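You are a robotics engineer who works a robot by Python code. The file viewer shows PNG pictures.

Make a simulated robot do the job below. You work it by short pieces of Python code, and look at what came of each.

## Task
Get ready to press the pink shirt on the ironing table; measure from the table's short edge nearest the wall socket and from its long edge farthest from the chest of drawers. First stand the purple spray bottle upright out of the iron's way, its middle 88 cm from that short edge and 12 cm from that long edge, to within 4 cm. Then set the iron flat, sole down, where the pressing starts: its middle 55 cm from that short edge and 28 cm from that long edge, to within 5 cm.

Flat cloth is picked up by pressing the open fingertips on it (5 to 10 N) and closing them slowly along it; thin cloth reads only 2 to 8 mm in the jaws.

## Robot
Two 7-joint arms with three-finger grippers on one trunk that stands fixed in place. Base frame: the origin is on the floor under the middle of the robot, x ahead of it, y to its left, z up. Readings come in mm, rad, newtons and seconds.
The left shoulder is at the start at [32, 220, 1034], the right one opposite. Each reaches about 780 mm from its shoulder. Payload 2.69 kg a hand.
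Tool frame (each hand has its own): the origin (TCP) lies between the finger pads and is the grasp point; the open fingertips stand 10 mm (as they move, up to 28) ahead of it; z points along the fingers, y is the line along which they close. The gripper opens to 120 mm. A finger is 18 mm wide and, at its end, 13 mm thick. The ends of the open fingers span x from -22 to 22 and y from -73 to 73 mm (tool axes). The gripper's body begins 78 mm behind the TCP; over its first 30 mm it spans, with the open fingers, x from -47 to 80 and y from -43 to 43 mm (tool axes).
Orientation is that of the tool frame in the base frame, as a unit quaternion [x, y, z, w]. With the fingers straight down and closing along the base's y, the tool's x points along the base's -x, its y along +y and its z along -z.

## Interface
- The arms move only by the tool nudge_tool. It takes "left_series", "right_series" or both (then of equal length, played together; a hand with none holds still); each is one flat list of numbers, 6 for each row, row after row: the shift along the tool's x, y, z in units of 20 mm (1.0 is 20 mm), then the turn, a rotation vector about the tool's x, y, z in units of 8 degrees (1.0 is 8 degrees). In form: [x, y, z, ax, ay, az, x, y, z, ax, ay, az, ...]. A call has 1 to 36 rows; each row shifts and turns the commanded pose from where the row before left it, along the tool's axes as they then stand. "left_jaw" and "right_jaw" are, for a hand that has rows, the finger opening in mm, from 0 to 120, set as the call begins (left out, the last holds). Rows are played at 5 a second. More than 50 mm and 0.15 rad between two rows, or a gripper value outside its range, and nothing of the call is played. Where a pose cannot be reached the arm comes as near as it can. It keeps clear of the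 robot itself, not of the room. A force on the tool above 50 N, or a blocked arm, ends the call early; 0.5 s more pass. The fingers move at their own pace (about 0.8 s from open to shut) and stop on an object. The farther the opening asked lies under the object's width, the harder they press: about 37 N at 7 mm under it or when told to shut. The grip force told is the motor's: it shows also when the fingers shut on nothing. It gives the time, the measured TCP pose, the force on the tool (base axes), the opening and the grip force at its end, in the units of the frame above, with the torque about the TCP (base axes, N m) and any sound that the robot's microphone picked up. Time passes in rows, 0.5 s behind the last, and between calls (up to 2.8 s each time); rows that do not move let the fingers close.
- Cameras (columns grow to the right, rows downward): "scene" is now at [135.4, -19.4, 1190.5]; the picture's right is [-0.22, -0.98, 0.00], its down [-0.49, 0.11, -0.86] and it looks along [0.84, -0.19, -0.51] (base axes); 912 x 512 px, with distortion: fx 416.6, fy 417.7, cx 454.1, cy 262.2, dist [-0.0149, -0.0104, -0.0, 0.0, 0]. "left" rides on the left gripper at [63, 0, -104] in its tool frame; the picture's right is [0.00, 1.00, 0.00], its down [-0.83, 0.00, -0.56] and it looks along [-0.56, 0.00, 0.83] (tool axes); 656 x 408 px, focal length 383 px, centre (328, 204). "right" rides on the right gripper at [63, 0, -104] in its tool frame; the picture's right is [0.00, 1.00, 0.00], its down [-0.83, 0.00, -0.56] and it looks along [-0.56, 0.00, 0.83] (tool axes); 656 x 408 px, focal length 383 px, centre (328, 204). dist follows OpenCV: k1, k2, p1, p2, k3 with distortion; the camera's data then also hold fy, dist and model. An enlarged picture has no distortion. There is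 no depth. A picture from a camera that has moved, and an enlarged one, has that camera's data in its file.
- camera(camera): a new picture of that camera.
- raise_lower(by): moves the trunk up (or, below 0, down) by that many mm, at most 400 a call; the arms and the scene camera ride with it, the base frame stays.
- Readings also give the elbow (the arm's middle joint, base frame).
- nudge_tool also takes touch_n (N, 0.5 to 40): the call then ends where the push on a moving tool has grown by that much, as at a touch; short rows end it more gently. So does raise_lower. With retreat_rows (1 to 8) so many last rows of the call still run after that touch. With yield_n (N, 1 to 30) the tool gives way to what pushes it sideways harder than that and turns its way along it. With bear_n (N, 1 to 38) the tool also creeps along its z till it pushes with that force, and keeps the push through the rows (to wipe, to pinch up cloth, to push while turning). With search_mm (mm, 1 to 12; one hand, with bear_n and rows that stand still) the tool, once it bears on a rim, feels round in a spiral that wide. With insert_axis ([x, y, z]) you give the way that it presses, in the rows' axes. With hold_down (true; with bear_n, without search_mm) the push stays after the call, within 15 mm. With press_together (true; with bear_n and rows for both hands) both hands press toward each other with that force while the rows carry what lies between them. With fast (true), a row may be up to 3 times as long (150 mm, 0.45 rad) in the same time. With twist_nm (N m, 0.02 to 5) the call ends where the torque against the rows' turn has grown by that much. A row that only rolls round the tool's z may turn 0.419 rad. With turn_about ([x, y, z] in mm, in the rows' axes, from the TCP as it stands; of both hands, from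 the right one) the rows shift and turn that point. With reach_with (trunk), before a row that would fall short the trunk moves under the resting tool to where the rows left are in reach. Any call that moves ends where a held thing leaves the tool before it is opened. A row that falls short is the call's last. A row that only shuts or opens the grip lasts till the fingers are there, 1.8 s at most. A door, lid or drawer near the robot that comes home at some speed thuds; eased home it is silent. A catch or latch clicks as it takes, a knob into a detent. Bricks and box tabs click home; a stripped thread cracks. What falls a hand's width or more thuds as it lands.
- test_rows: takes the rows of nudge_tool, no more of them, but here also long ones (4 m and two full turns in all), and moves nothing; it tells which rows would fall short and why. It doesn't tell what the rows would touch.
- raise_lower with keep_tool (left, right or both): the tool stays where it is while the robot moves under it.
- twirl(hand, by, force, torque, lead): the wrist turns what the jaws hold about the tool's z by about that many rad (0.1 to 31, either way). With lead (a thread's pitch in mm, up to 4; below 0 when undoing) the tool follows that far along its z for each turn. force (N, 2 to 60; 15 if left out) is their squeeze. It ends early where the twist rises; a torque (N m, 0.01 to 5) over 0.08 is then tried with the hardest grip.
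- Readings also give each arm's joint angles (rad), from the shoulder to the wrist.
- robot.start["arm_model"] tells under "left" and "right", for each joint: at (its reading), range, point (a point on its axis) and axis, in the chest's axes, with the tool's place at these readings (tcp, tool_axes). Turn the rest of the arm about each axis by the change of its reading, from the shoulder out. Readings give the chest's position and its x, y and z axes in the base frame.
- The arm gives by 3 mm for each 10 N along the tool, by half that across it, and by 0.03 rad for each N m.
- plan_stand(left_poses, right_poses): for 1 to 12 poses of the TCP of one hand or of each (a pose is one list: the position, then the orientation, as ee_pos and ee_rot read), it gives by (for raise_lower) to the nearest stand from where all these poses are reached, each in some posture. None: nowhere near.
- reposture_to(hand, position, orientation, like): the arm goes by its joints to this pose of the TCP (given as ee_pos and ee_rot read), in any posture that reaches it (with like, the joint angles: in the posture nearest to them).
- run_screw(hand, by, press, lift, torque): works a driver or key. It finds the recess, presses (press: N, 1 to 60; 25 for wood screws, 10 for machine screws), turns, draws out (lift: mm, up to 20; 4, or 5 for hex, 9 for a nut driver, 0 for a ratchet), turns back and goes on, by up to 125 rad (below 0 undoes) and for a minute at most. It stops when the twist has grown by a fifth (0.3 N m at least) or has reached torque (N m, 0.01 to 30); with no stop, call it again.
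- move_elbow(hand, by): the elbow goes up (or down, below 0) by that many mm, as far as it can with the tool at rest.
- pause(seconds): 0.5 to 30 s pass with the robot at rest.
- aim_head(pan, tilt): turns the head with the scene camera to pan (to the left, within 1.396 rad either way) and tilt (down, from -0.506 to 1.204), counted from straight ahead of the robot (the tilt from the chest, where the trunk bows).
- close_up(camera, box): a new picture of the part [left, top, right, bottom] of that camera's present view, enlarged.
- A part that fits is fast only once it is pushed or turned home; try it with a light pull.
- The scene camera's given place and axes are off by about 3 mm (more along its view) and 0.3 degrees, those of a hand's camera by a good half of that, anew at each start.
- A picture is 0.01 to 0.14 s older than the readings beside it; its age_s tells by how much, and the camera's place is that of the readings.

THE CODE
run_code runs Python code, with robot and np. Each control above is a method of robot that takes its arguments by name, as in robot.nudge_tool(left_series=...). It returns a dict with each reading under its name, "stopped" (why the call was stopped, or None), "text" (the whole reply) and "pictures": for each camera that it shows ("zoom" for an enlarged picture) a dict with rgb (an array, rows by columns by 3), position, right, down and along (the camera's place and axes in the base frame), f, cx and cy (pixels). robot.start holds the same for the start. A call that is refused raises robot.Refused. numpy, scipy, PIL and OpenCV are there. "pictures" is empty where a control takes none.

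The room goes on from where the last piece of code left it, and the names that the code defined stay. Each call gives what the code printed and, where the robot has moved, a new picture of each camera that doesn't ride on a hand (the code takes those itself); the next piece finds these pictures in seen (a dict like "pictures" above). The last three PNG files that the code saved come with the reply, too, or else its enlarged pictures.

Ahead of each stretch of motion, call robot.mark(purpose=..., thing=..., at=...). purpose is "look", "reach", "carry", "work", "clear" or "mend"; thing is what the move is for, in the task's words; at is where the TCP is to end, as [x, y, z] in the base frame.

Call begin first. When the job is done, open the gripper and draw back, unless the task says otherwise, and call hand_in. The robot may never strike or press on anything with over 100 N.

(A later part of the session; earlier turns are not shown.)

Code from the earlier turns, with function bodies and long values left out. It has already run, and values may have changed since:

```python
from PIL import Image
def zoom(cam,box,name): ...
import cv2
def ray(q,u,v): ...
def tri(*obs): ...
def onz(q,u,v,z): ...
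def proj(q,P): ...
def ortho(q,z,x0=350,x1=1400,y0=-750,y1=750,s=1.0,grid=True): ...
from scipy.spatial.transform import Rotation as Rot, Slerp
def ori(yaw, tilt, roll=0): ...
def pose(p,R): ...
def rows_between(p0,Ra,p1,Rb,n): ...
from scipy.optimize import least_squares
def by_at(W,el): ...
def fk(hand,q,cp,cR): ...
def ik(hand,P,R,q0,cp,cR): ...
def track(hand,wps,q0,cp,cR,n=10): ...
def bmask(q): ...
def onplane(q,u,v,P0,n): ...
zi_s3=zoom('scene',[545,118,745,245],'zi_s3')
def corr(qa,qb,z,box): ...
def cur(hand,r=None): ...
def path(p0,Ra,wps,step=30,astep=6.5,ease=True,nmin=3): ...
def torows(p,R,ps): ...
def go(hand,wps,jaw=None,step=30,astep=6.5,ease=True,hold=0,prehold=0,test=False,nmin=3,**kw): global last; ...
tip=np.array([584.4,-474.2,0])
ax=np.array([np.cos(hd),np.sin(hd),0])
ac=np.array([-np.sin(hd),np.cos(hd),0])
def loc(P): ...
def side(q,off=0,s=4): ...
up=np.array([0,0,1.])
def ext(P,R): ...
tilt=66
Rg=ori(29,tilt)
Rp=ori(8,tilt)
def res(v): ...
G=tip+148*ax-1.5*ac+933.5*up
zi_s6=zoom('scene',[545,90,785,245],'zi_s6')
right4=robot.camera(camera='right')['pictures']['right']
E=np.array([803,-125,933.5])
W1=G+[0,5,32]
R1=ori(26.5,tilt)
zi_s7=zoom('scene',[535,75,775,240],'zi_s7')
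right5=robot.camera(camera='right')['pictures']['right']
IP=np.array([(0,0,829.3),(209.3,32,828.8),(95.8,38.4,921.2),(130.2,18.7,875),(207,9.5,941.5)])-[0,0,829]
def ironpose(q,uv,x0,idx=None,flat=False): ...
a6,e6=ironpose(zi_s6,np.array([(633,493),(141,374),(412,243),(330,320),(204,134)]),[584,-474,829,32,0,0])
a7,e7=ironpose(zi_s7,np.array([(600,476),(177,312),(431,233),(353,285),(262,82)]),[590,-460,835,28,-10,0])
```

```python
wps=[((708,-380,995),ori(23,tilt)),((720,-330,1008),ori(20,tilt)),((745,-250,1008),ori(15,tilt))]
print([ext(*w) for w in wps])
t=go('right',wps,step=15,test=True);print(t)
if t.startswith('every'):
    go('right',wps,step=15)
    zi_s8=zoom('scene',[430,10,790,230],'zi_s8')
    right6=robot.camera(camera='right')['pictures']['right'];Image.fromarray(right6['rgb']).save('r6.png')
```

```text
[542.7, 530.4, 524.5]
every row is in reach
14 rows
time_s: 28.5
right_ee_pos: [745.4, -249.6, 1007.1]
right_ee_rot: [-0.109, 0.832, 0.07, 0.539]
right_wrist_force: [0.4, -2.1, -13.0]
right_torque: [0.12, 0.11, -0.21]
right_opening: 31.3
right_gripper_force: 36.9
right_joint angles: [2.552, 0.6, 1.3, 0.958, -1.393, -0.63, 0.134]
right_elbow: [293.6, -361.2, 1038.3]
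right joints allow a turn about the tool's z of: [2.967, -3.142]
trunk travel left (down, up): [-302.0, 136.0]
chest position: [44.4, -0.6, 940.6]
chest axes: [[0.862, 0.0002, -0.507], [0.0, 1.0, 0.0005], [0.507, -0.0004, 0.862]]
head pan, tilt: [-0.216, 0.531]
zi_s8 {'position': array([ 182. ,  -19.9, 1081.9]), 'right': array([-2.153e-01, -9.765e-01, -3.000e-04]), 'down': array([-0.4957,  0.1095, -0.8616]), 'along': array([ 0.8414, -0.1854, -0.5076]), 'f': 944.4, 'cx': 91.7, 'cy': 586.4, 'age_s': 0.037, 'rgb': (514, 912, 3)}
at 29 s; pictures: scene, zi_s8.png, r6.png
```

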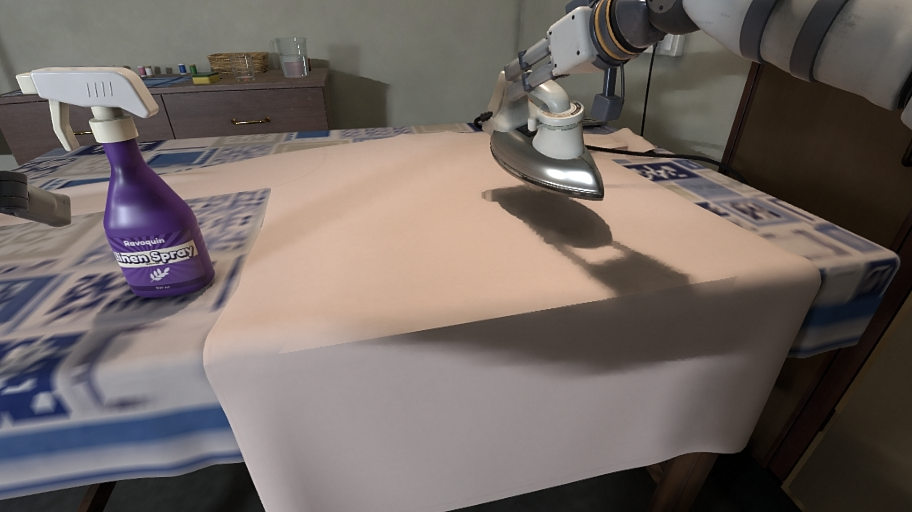

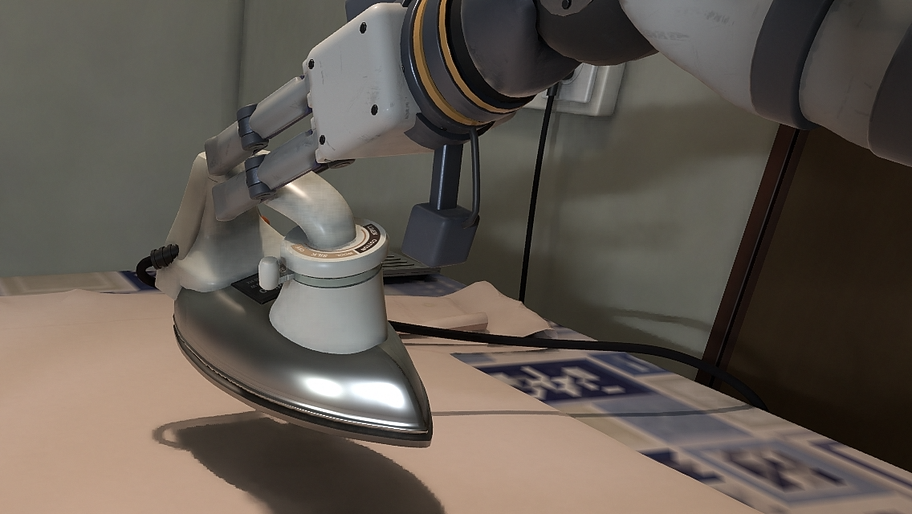

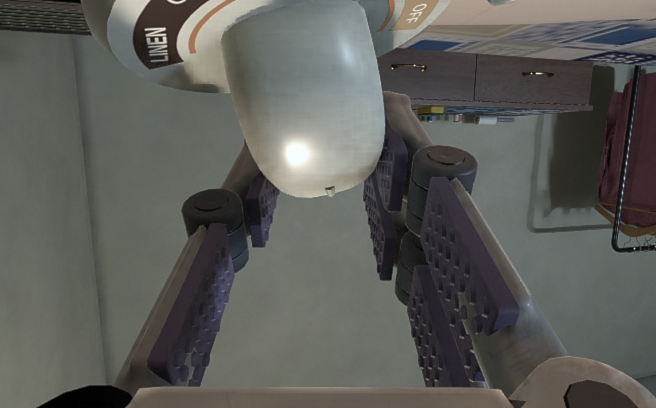

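```python
HP=np.array([(123.5,0,120.2),(79.8,-18.5,94.5),(90.8,19.9,94.5)])
def ironpose2(q,uv,idx,h,huv,hidx,x0):
    p,R=cur('right');h=dict(h);h['position']=h['position']+R.apply([-1.2,2.5,0])+[-3.5,-0.5,7]
    def res(v):
        Rr=Rot.from_euler('ZYX',v[3:],degrees=True)
        a=(proj(q,v[:3]+Rr.apply(IP[idx]))-uv).ravel()*600/q['f']
        b=(proj(h,v[:3]+Rr.apply(HP[hidx]))-huv).ravel()*85/h['f']
        return np.r_[a,b]
    f=least_squares(res,x0,loss='soft_l1');return f.x,f.fun.round(1)
a7,e=ironpose2(zi_s7,np.array([(600,482),(177,312),(431,233),(353,285),(262,82)]),[0,1,2,3,4],right5,np.array([(327,197),(181,33),(439,37)]),[0,1,2],a7);print(a7.round(1),e)
a8,e=ironpose2(zi_s8,np.array([(429,446),(174,331),(268,261),(197,155)]),[0,1,2,4],right6,np.array([(330,187),(157,49),(417,13)]),[0,1,2],[630,-300,870,18,-12,-8]);print(a8.round(1),e)
np.set_printoptions(suppress=True)
for a,P in ((a7,(710.9,-391.1,965.2)),(a8,cur('right')[0])):
    print(a.round(1),'tcp in iron',Rot.from_euler('ZYX',a[3:],degrees=True).inv().apply(np.array(P)-a[:3]).round(1))
```

```text
[ 600.8 -458.   834.5   28.5  -10.2   -6.4] [ 0.5  0.8 -0.2 -0.5 -0.4 -0.2 -0.9 -0.2  0.3  1.2  1.7  2.  -0.4  0.
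 -0.5 -0. ]
[ 624.4 -310.9  880.2   17.4   -7.7  -12.9] [ 0.3  1.1  0.7 -0.3 -0.2 -1.4 -1.4  0.5  0.7  1.3  0.  -1.3 -0.8  0.5]
[ 600.8 -458.   834.5   28.5  -10.2   -6.4] tcp in iron [149.7  -5.5 105.9]
[ 624.4 -310.9  880.2   17.4   -7.7  -12.9] tcp in iron [149.5  -2.4 110.2]
at 29 s; pictures: none, as the robot has not moved
```

```python
wps=[((780,-145,995),ori(10.5,tilt)),((790,-102,973),ori(9,tilt))]
print([ext(*w) for w in wps])
t=go('right',wps,step=18,test=True);print(t)
if t.startswith('every'):
    go('right',wps,step=18)
    zi_s9=zoom('scene',[330,50,620,240],'zi_s9')
    right7=robot.camera(camera='right')['pictures']['right'];Image.fromarray(right7['rgb']).save('r7.png')
```

```text
[545.6, 554.0]
every row is in reach
11 rows
time_s: 31.3
right_ee_pos: [789.6, -102.2, 973.0]
right_ee_rot: [-0.065, 0.835, 0.045, 0.544]
right_wrist_force: [-0.4, -1.6, -12.9]
right_torque: [0.12, 0.06, -0.12]
right_opening: 31.3
right_gripper_force: 37.1
right_joint angles: [2.459, 0.098, 1.164, 0.572, -1.531, -0.585, 0.503]
right_elbow: [341.8, -222.2, 1021.4]
right joints allow a turn about the tool's z of: [2.443, -3.491]
trunk travel left (down, up): [-302.0, 136.0]
chest position: [42.9, 0.2, 939.5]
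chest axes: [[0.8612, 0.0001, -0.5083], [0.0, 1.0, 0.0002], [0.5083, -0.0002, 0.8612]]
head pan, tilt: [-0.216, 0.531]
zi_s9 {'position': array([ 182.4,  -19.8, 1080.8]), 'right': array([-0.2153, -0.9765, -0.0001]), 'down': array([-0.4957,  0.1094, -0.8616]), 'along': array([ 0.8414, -0.1855, -0.5077]), 'f': 1119.4, 'cx': 399.0, 'cy': 573.3, 'age_s': 0.053, 'rgb': (514, 912, 3)}
at 32 s; pictures: scene, zi_s9.png, r7.png
```

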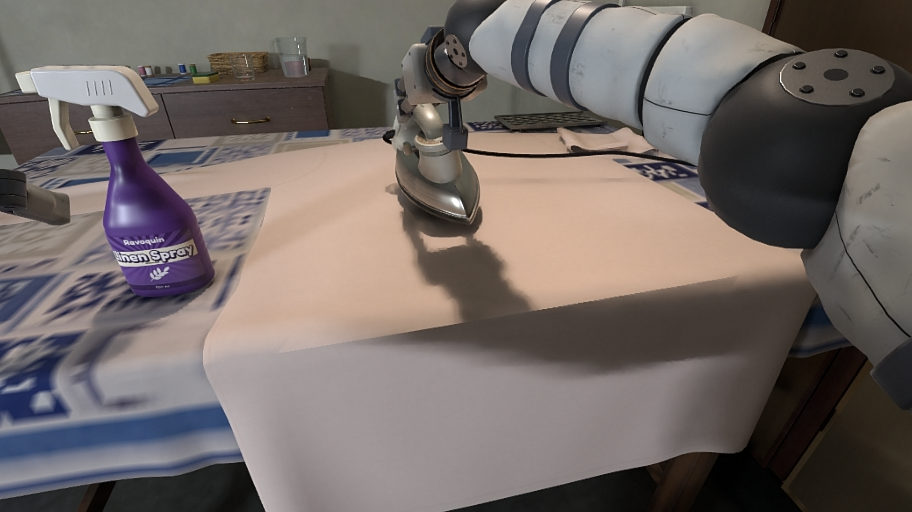

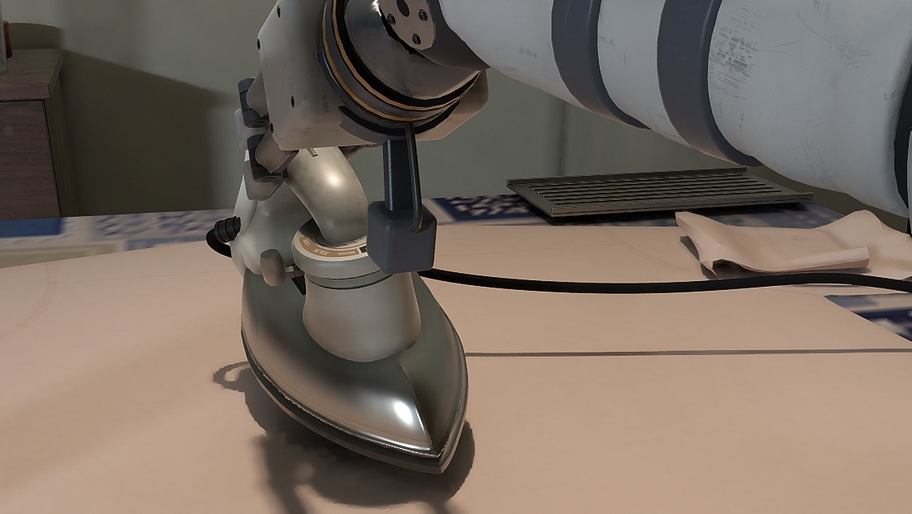

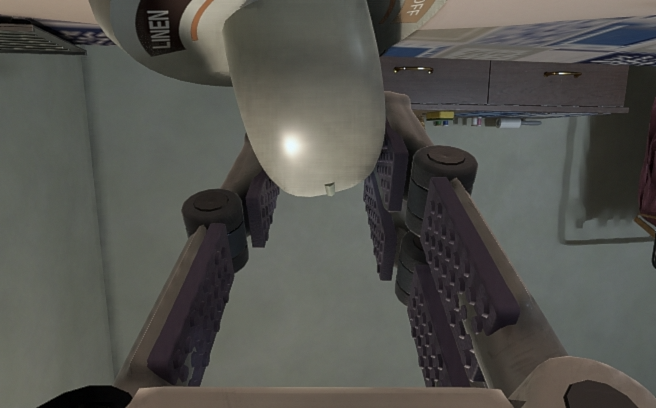

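```python
IP=np.vstack([IP[:5],HP[0]])
a9,e=ironpose2(zi_s9,np.array([(439,472),(270,253),(314,156)]),[0,2,5],right7,np.array([(329,184),(161,34),(414,5)]),[0,1,2],[665,-150,845,10,-9,-12]);print(a9.round(1),e)
p,R=cur('right');Ri=Rot.from_euler('ZYX',a9[3:],degrees=True)
print('tcp in iron',Ri.inv().apply(p-a9[:3]).round(1))
sole=np.array([loc(onz(zi_s3,u,v,829)) for u,v in [(762,490),(690,491),(600,483),(500,468),(400,445),(300,414),(220,382),(170,357),(154,345)]]);sole[:,2]=0;print(sole)
both=np.vstack([sole,(sole*[1,-1,1])[::-1]])
Wd=a9[:3]+Ri.apply(both);print(Wd[:,2].round(1))
im=zi_s9['rgb'].copy();cv2.polylines(im,[proj(zi_s9,Wd).astype(np.int32)],True,(0,255,0),1);Image.fromarray(im).save('fit.png')
```

```text
[ 658.5 -145.5  846.8    6.1   -6.6  -13.9] [ 0.9  0.8 -0.1 -0.6  0.4 -0.1 -0.4 -0.3  1.1 -0.1  0.1  0.2]
tcp in iron [148.6   1.7 113.6]
[[ -0.4   0.9   0. ]
 [ 16.4  18.4   0. ]
 [ 39.7  33.3   0. ]
 [ 67.9  45.6   0. ]
 [ 99.9  52.1   0. ]
 [137.1  52.5   0. ]
 [172.2  46.9   0. ]
 [198.4  38.7   0. ]
 [209.4  32.3   0. ]]
[846.6 844.3 843.4 843.7 845.9 850.  855.4 860.4 863.2 878.6 878.9 877.8
 875.1 870.8 865.5 859.3 853.1 847. ]
at 32 s; pictures: fit.png
```

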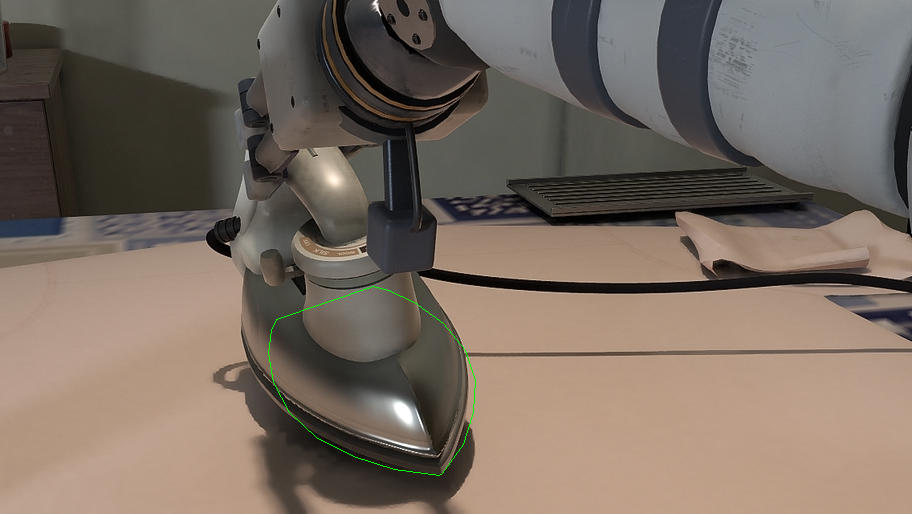

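```python
from scipy.interpolate import PchipInterpolator
aa=np.linspace(0,209,300);ww=PchipInterpolator(sole[:,0],sole[:,1])(aa)
Ledge=np.c_[aa,ww,0*aa]
edge_uv=np.array([(243,340),(256,377),(290,415),(340,446),(400,468)])
h=dict(right7);h['position']=h['position']+R.apply([-1.2,2.5,0])
def res(v):
    Rr=Rot.from_euler('ZYX',v[3:6],degrees=True);hh=dict(h);hh['position']=h['position']+v[6:]
    a=(proj(zi_s9,v[:3]+Rr.apply(IP[[0,2,5]]))-np.array([(439,472),(270,253),(314,156)])).ravel()*.5
    b=(proj(hh,v[:3]+Rr.apply(HP))-np.array([(329,184),(161,34),(414,5)])).ravel()*.22
    c=proj(zi_s9,v[:3]+Rr.apply(Ledge));c=np.linalg.norm(c[None]-edge_uv[:,None],axis=2).min(1)*.5
    return np.r_[a,b,c,(v[6:]-[-3.5,-.5,6])/3]
f=least_squares(res,np.r_[a9,-3.5,-.5,6]);print(f.x.round(1),f.fun.round(1));a9=f.x[:6]
Ri=Rot.from_euler('ZYX',a9[3:],degrees=True)
print('tcp in iron',Ri.inv().apply(p-a9[:3]).round(1))
Wd=a9[:3]+Ri.apply(both);print(Wd[:,2].round(1))
im=zi_s9['rgb'].copy();cv2.polylines(im,[proj(zi_s9,Wd).astype(np.int32)],True,(0,255,0),1);Image.fromarray(im).save('fit.png')
C=Wd[Wd[:,2].argmin()];gap=C[2]-828.5
nz=Ri.apply(up);rv=np.cross(nz,up);rv=rv/np.linalg.norm(rv)*np.arccos(nz[2])
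def rolled(k,dz=0):
    Q=Rot.from_rotvec(rv*k);return C+Q.apply(p-C)-(gap-dz)*up,Q*R
for k in (0,.5,1): print(k,rolled(k)[0].round(1),ext(*rolled(k)))
Q=Rot.from_rotvec(rv);print('gap',gap,'middle',C+Q.apply(a9[:3]+Ri.apply([111,0,0])-C))
```

```text
[ 676.8 -150.5  838.6   12.5  -10.6  -12.1    0.8   -1.4    5.4] [ 1.1  0.1  0.3 -1.  -0.9 -0.8  0.8  0.9  0.6 -1.3 -1.4  0.8  0.6  0.6
  1.4  1.2  0.4  1.4 -0.3 -0.2]
tcp in iron [143.2  -0.7 112.4]
[838.3 837.8 839.  841.6 846.2 852.9 860.5 867.  870.3 883.6 882.9 879.8
 874.5 867.6 860.4 852.7 845.4 838.7]
0 [ 789.6 -102.2  963.7] 551.0
0.5 [ 804.1 -113.1  953.5] 575.0
1 [ 817.4 -123.1  940.9] 599.3
gap 9.28214600499723 middle [ 785.7449408  -128.78810517  837.782146  ]
at 32 s; pictures: fit.png
```

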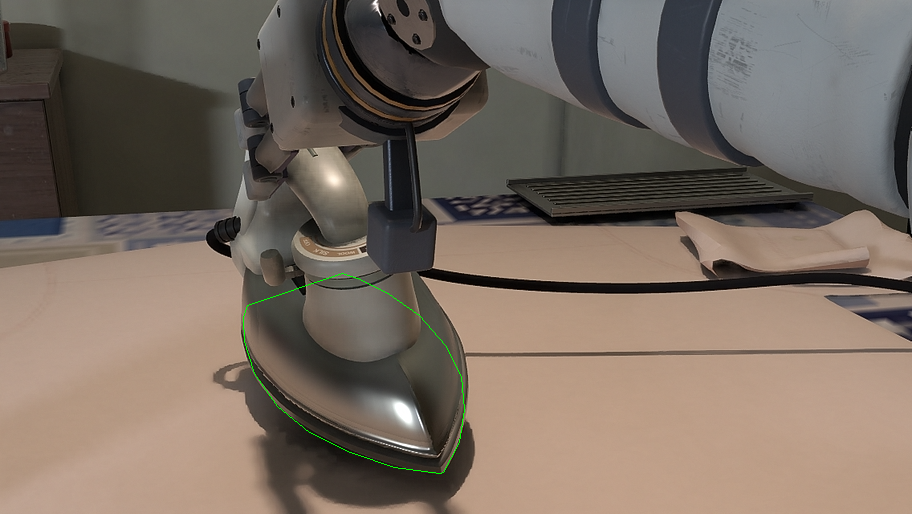

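```python
a2=np.array([np.cos(np.radians(11)),np.sin(np.radians(11)),0])
Rh=lambda k:Rot.from_rotvec(a2*np.radians(11*k))*ori(9,tilt+1.5*k)
wps=[((780,-102,963),Rh(0)),((793,-112,953),Rh(.5)),((805,-123,941),Rh(1)),((805.5,-123,932),Rh(1))]
print([ext(*w) for w in wps])
t=go('right',wps,step=4.5,ease=False,test=True);print(t)
if t.startswith('every'):
    robot.mark(purpose='carry',thing='iron',at=[805,-123,938])
    go('right',wps,step=4.5,ease=False,touch_n=14)
    zi_s10=zoom('scene',[330,60,620,250],'zi_s10')
    right8=robot.camera(camera='right')['pictures']['right'];Image.fromarray(right8['rgb']).save('r8.png')
```

```text
[542.1, 549.9, 557.2, 556.2]
every row is in reach
14 rows
time_s: 35.3
right_ee_pos: [804.8, -122.2, 941.3]
right_ee_rot: [-0.013, 0.83, 0.123, 0.543]
right_wrist_force: [-2.3, -0.7, -5.7]
right_torque: [0.08, 0.12, -0.07]
right_opening: 31.3
right_gripper_force: 36.6
right_joint angles: [2.342, 0.147, 1.292, 0.506, -1.445, -0.49, 0.424]
right_elbow: [343.7, -235.4, 992.2]
right joints allow a turn about the tool's z of: [2.618, -3.491]
trunk travel left (down, up): [-302.0, 136.0]
chest position: [43.2, -0.0, 939.5]
chest axes: [[0.8614, 0.0, -0.5079], [0.0, 1.0, 0.0001], [0.5079, -0.0001, 0.8614]]
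head pan, tilt: [-0.216, 0.531]
stopped in row 14 (right hand): the force on the tool changed by as much as was asked; the commanded pose now lies on the row's line, as far along as the tool got
zi_s10 {'position': array([ 181.7,  -19.5, 1080.7]), 'right': array([-0.2154, -0.9765,  0.    ]), 'down': array([-0.4951,  0.1092, -0.8619]), 'along': array([ 0.8417, -0.1856, -0.507 ]), 'f': 1119.9, 'cx': 399.1, 'cy': 546.3, 'age_s': 0.029, 'rgb': (514, 912, 3)}
at 35 s; pictures: scene, zi_s10.png, r8.png
```

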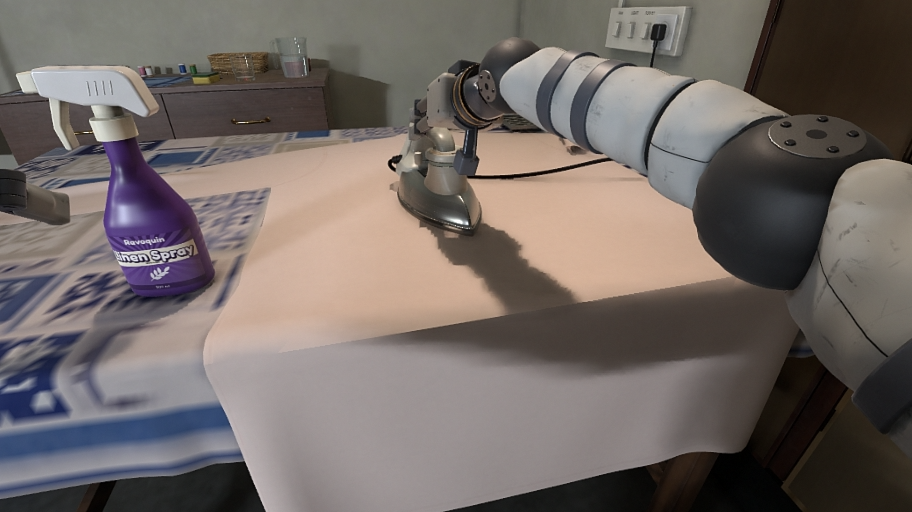

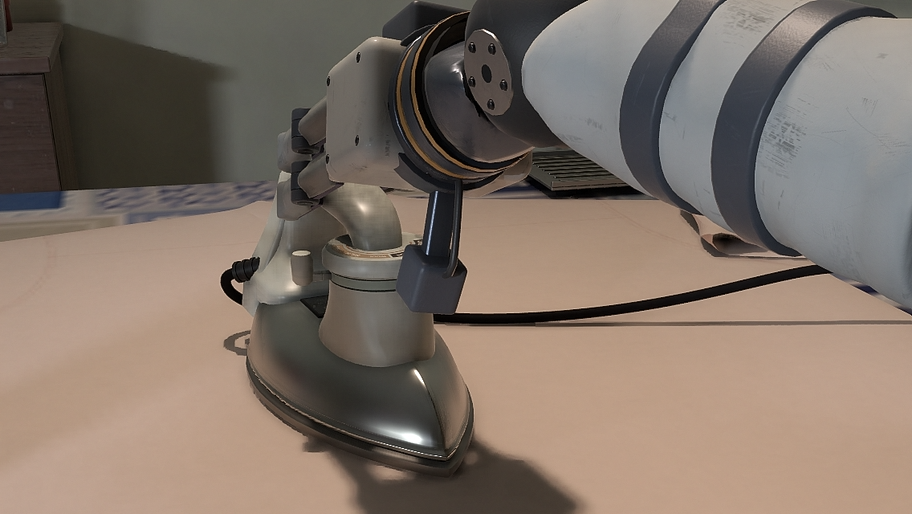

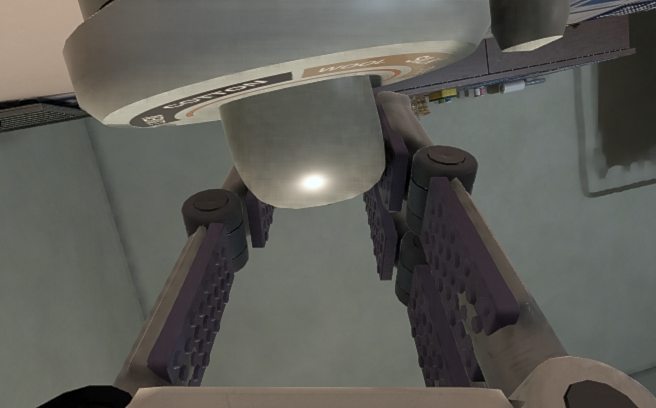

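```python
tp=onz(zi_s10,452,473,829);lv=onz(zi_s10,301,254,921.2)
a10,e=ironpose(zi_s10,np.array([(452,473),(301,254)]),[670,-150,829,12,0,0],idx=[0,2],flat=True)
Ri=Rot.from_euler('ZYX',a10[3:],degrees=True);mid=a10[:3]+Ri.apply([111,0,0])
print(tp,lv,a10.round(1),e,'middle',mid.round(1),'from short',mid[1]+680,'from long',mid[0]-497)
if np.hypot(mid[1]+680-550,mid[0]-497-280)<25:
    p,R=cur('right')
    wps=[(p-45*a2+45*up,R),((640,-185,1030),ori(5,62)),((530,-260,1030),ori(0,58))]
    t=go('right',wps,step=26,test=True);print(t)
    if t.startswith('every'):
        robot.mark(purpose='clear',thing='iron',at=[530,-260,1030])
        go('right',[],jaw=64,hold=1)
        go('right',wps,step=26)
        zi_s11=zoom('scene',[330,90,620,270],'zi_s11')
```

```text
[ 664.3 -152.9  829. ] [741.5 -92.2 921.2] [ 662.9 -152.9  828.8   13.7    0.2   -0.1] 2.0245171668670423 middle [ 770.8 -126.6  828.4] from short 553.3783035830421 from long 273.77465366769786
every row is in reach
1 rows
time_s: 37.0
right_ee_pos: [804.7, -124.3, 938.5]
right_ee_rot: [-0.013, 0.83, 0.124, 0.543]
right_wrist_force: [-0.4, 0.4, 0.0]
right_mean force: [-0.27, -0.23, -1.22]
right_torque: [0.02, -0.01, 0.0]
right_opening: 63.9
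right_gripper_force: 0.0
right_joint angles: [2.335, 0.143, 1.297, 0.496, -1.436, -0.489, 0.407]
right_elbow: [347.1, -234.2, 988.6]
right joints allow a turn about the tool's z of: [2.618, -3.316]
trunk travel left (down, up): [-301.0, 136.0]
chest position: [42.9, 0.1, 939.6]
chest axes: [[0.8617, 0.0, -0.5075], [0.0, 1.0, 0.0], [0.5075, 0.0, 0.8617]]
head pan, tilt: [-0.216, 0.531]
15 rows
time_s: 40.4
right_ee_pos: [530.0, -257.7, 1032.0]
right_ee_rot: [-0.001, 0.875, -0.001, 0.485]
right_wrist_force: [-0.2, 0.0, 0.0]
right_torque: [0.0, 0.01, -0.02]
right_opening: 63.9
right_gripper_force: 0.1
right_joint angles: [2.712, 1.03, 1.63, 1.96, -1.874, -1.389, 0.948]
right_elbow: [203.6, -455.6, 1031.2]
right joints allow a turn about the tool's z of: [2.094, -3.84]
trunk travel left (down, up): [-301.0, 136.0]
chest position: [42.0, -0.4, 940.5]
chest axes: [[0.8621, 0.0001, -0.5067], [0.0, 1.0, 0.0001], [0.5067, -0.0001, 0.8621]]
head pan, tilt: [-0.216, 0.531]
zi_s11 {'position': array([ 181. ,  -19.5, 1081.5]), 'right': array([-0.2154, -0.9765, -0.0001]), 'down': array([-0.4946,  0.1092, -0.8622]), 'along': array([ 0.842 , -0.1856, -0.5065]), 'f': 1184.9, 'cx': 395.9, 'cy': 491.5, 'age_s': 0.041, 'rgb': (514, 912, 3)}
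at 40 s; pictures: scene, zi_s11.png
```

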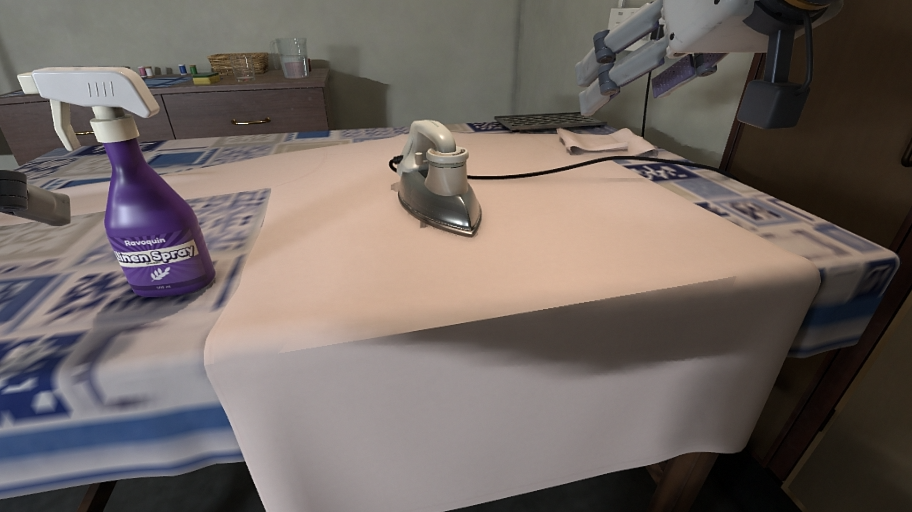

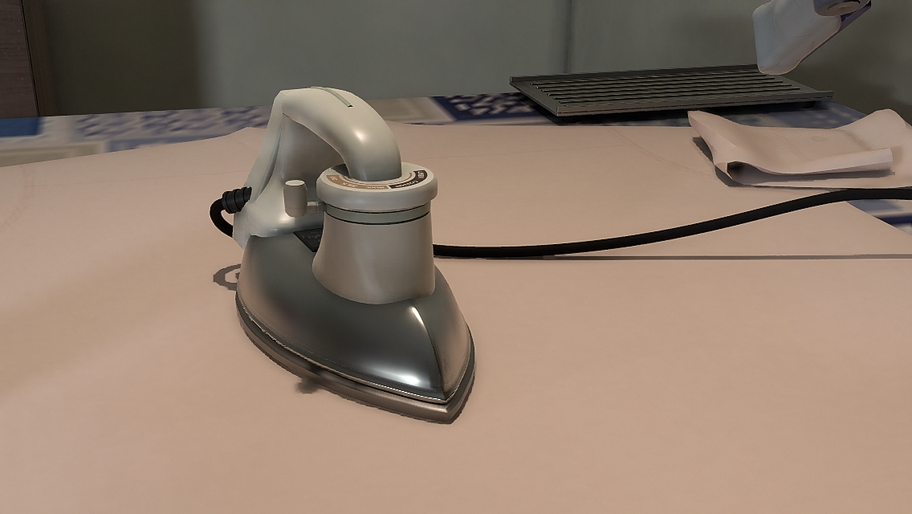

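```python
a11,e=ironpose(zi_s11,np.array([(449,421),(294,183),(351,106),(279,91)]),a10,idx=[0,2,5,4],flat=True)
mid=a11[:3]+Rot.from_euler('ZYX',a11[3:],degrees=True).apply([111,0,0])
print('iron',a11.round(1),round(e,1),'short',round(mid[1]+680),'long',round(mid[0]-497))
zb=zoom('scene',[0,55,260,315],'zb_end')
b=onz(zb,388,458,841.3)+[21,0,0];print('bottle',b,'short',round(b[1]+680),'long',round(b[0]-497))
zs=zoom('scene',[560,0,760,190],'zs_end')
r9=robot.camera(camera='right')['pictures']['right'];Image.fromarray(r9['rgb'][::-1,::-1]).save('r9.png')
```

```text
iron [ 657.7 -149.9  828.8   10.5    0.3    0. ] 2.3 short 550 long 270
zb_end {'position': array([ 181. ,  -19.5, 1081.5]), 'right': array([-0.2154, -0.9765, -0.0001]), 'down': array([-0.4946,  0.1092, -0.8622]), 'along': array([ 0.842 , -0.1856, -0.5065]), 'f': 786.4, 'cx': 942.8, 'cy': 410.5, 'age_s': 0.041, 'rgb': (514, 912, 3)}
bottle [616.6 199.8 841.3] short 880 long 120
zs_end {'position': array([ 181. ,  -19.5, 1081.5]), 'right': array([-0.2154, -0.9765, -0.0001]), 'down': array([-0.4946,  0.1092, -0.8622]), 'along': array([ 0.842 , -0.1856, -0.5065]), 'f': 1091.8, 'cx': -94.1, 'cy': 702.7, 'age_s': 0.041, 'rgb': (514, 912, 3)}
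at 40 s; pictures: zb_end.png, zs_end.png, r9.png
```

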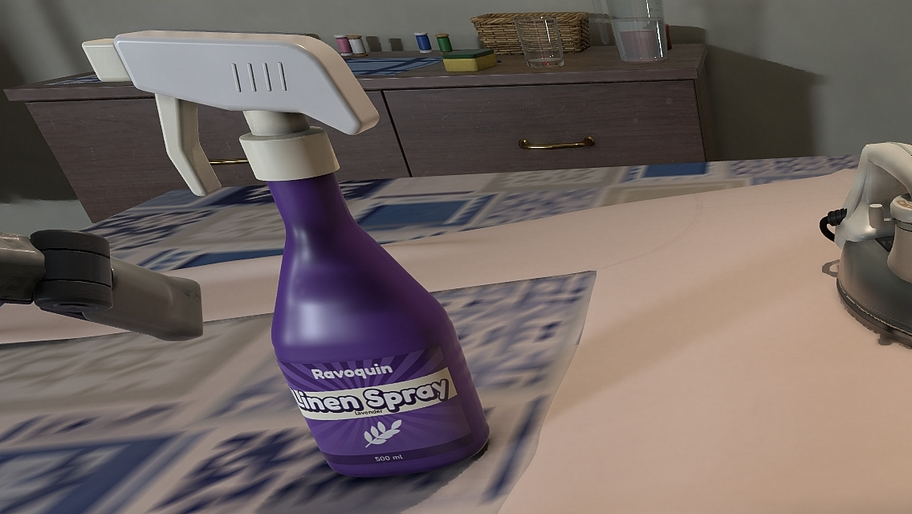

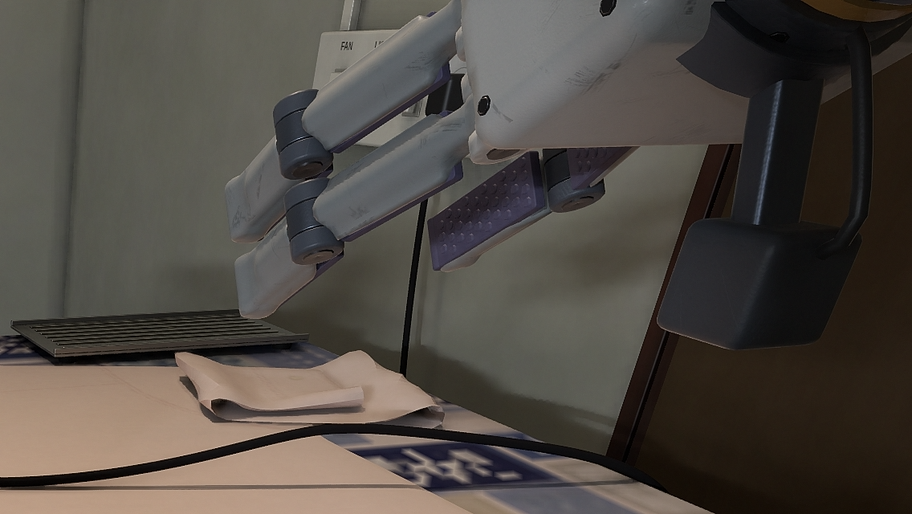

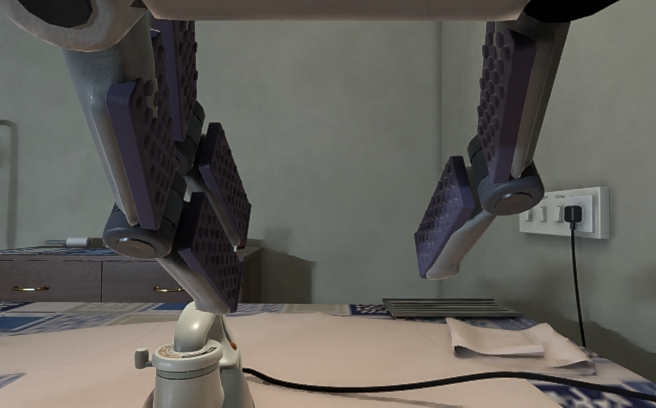

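Request:
hand_in()

```text
Handed in.
```

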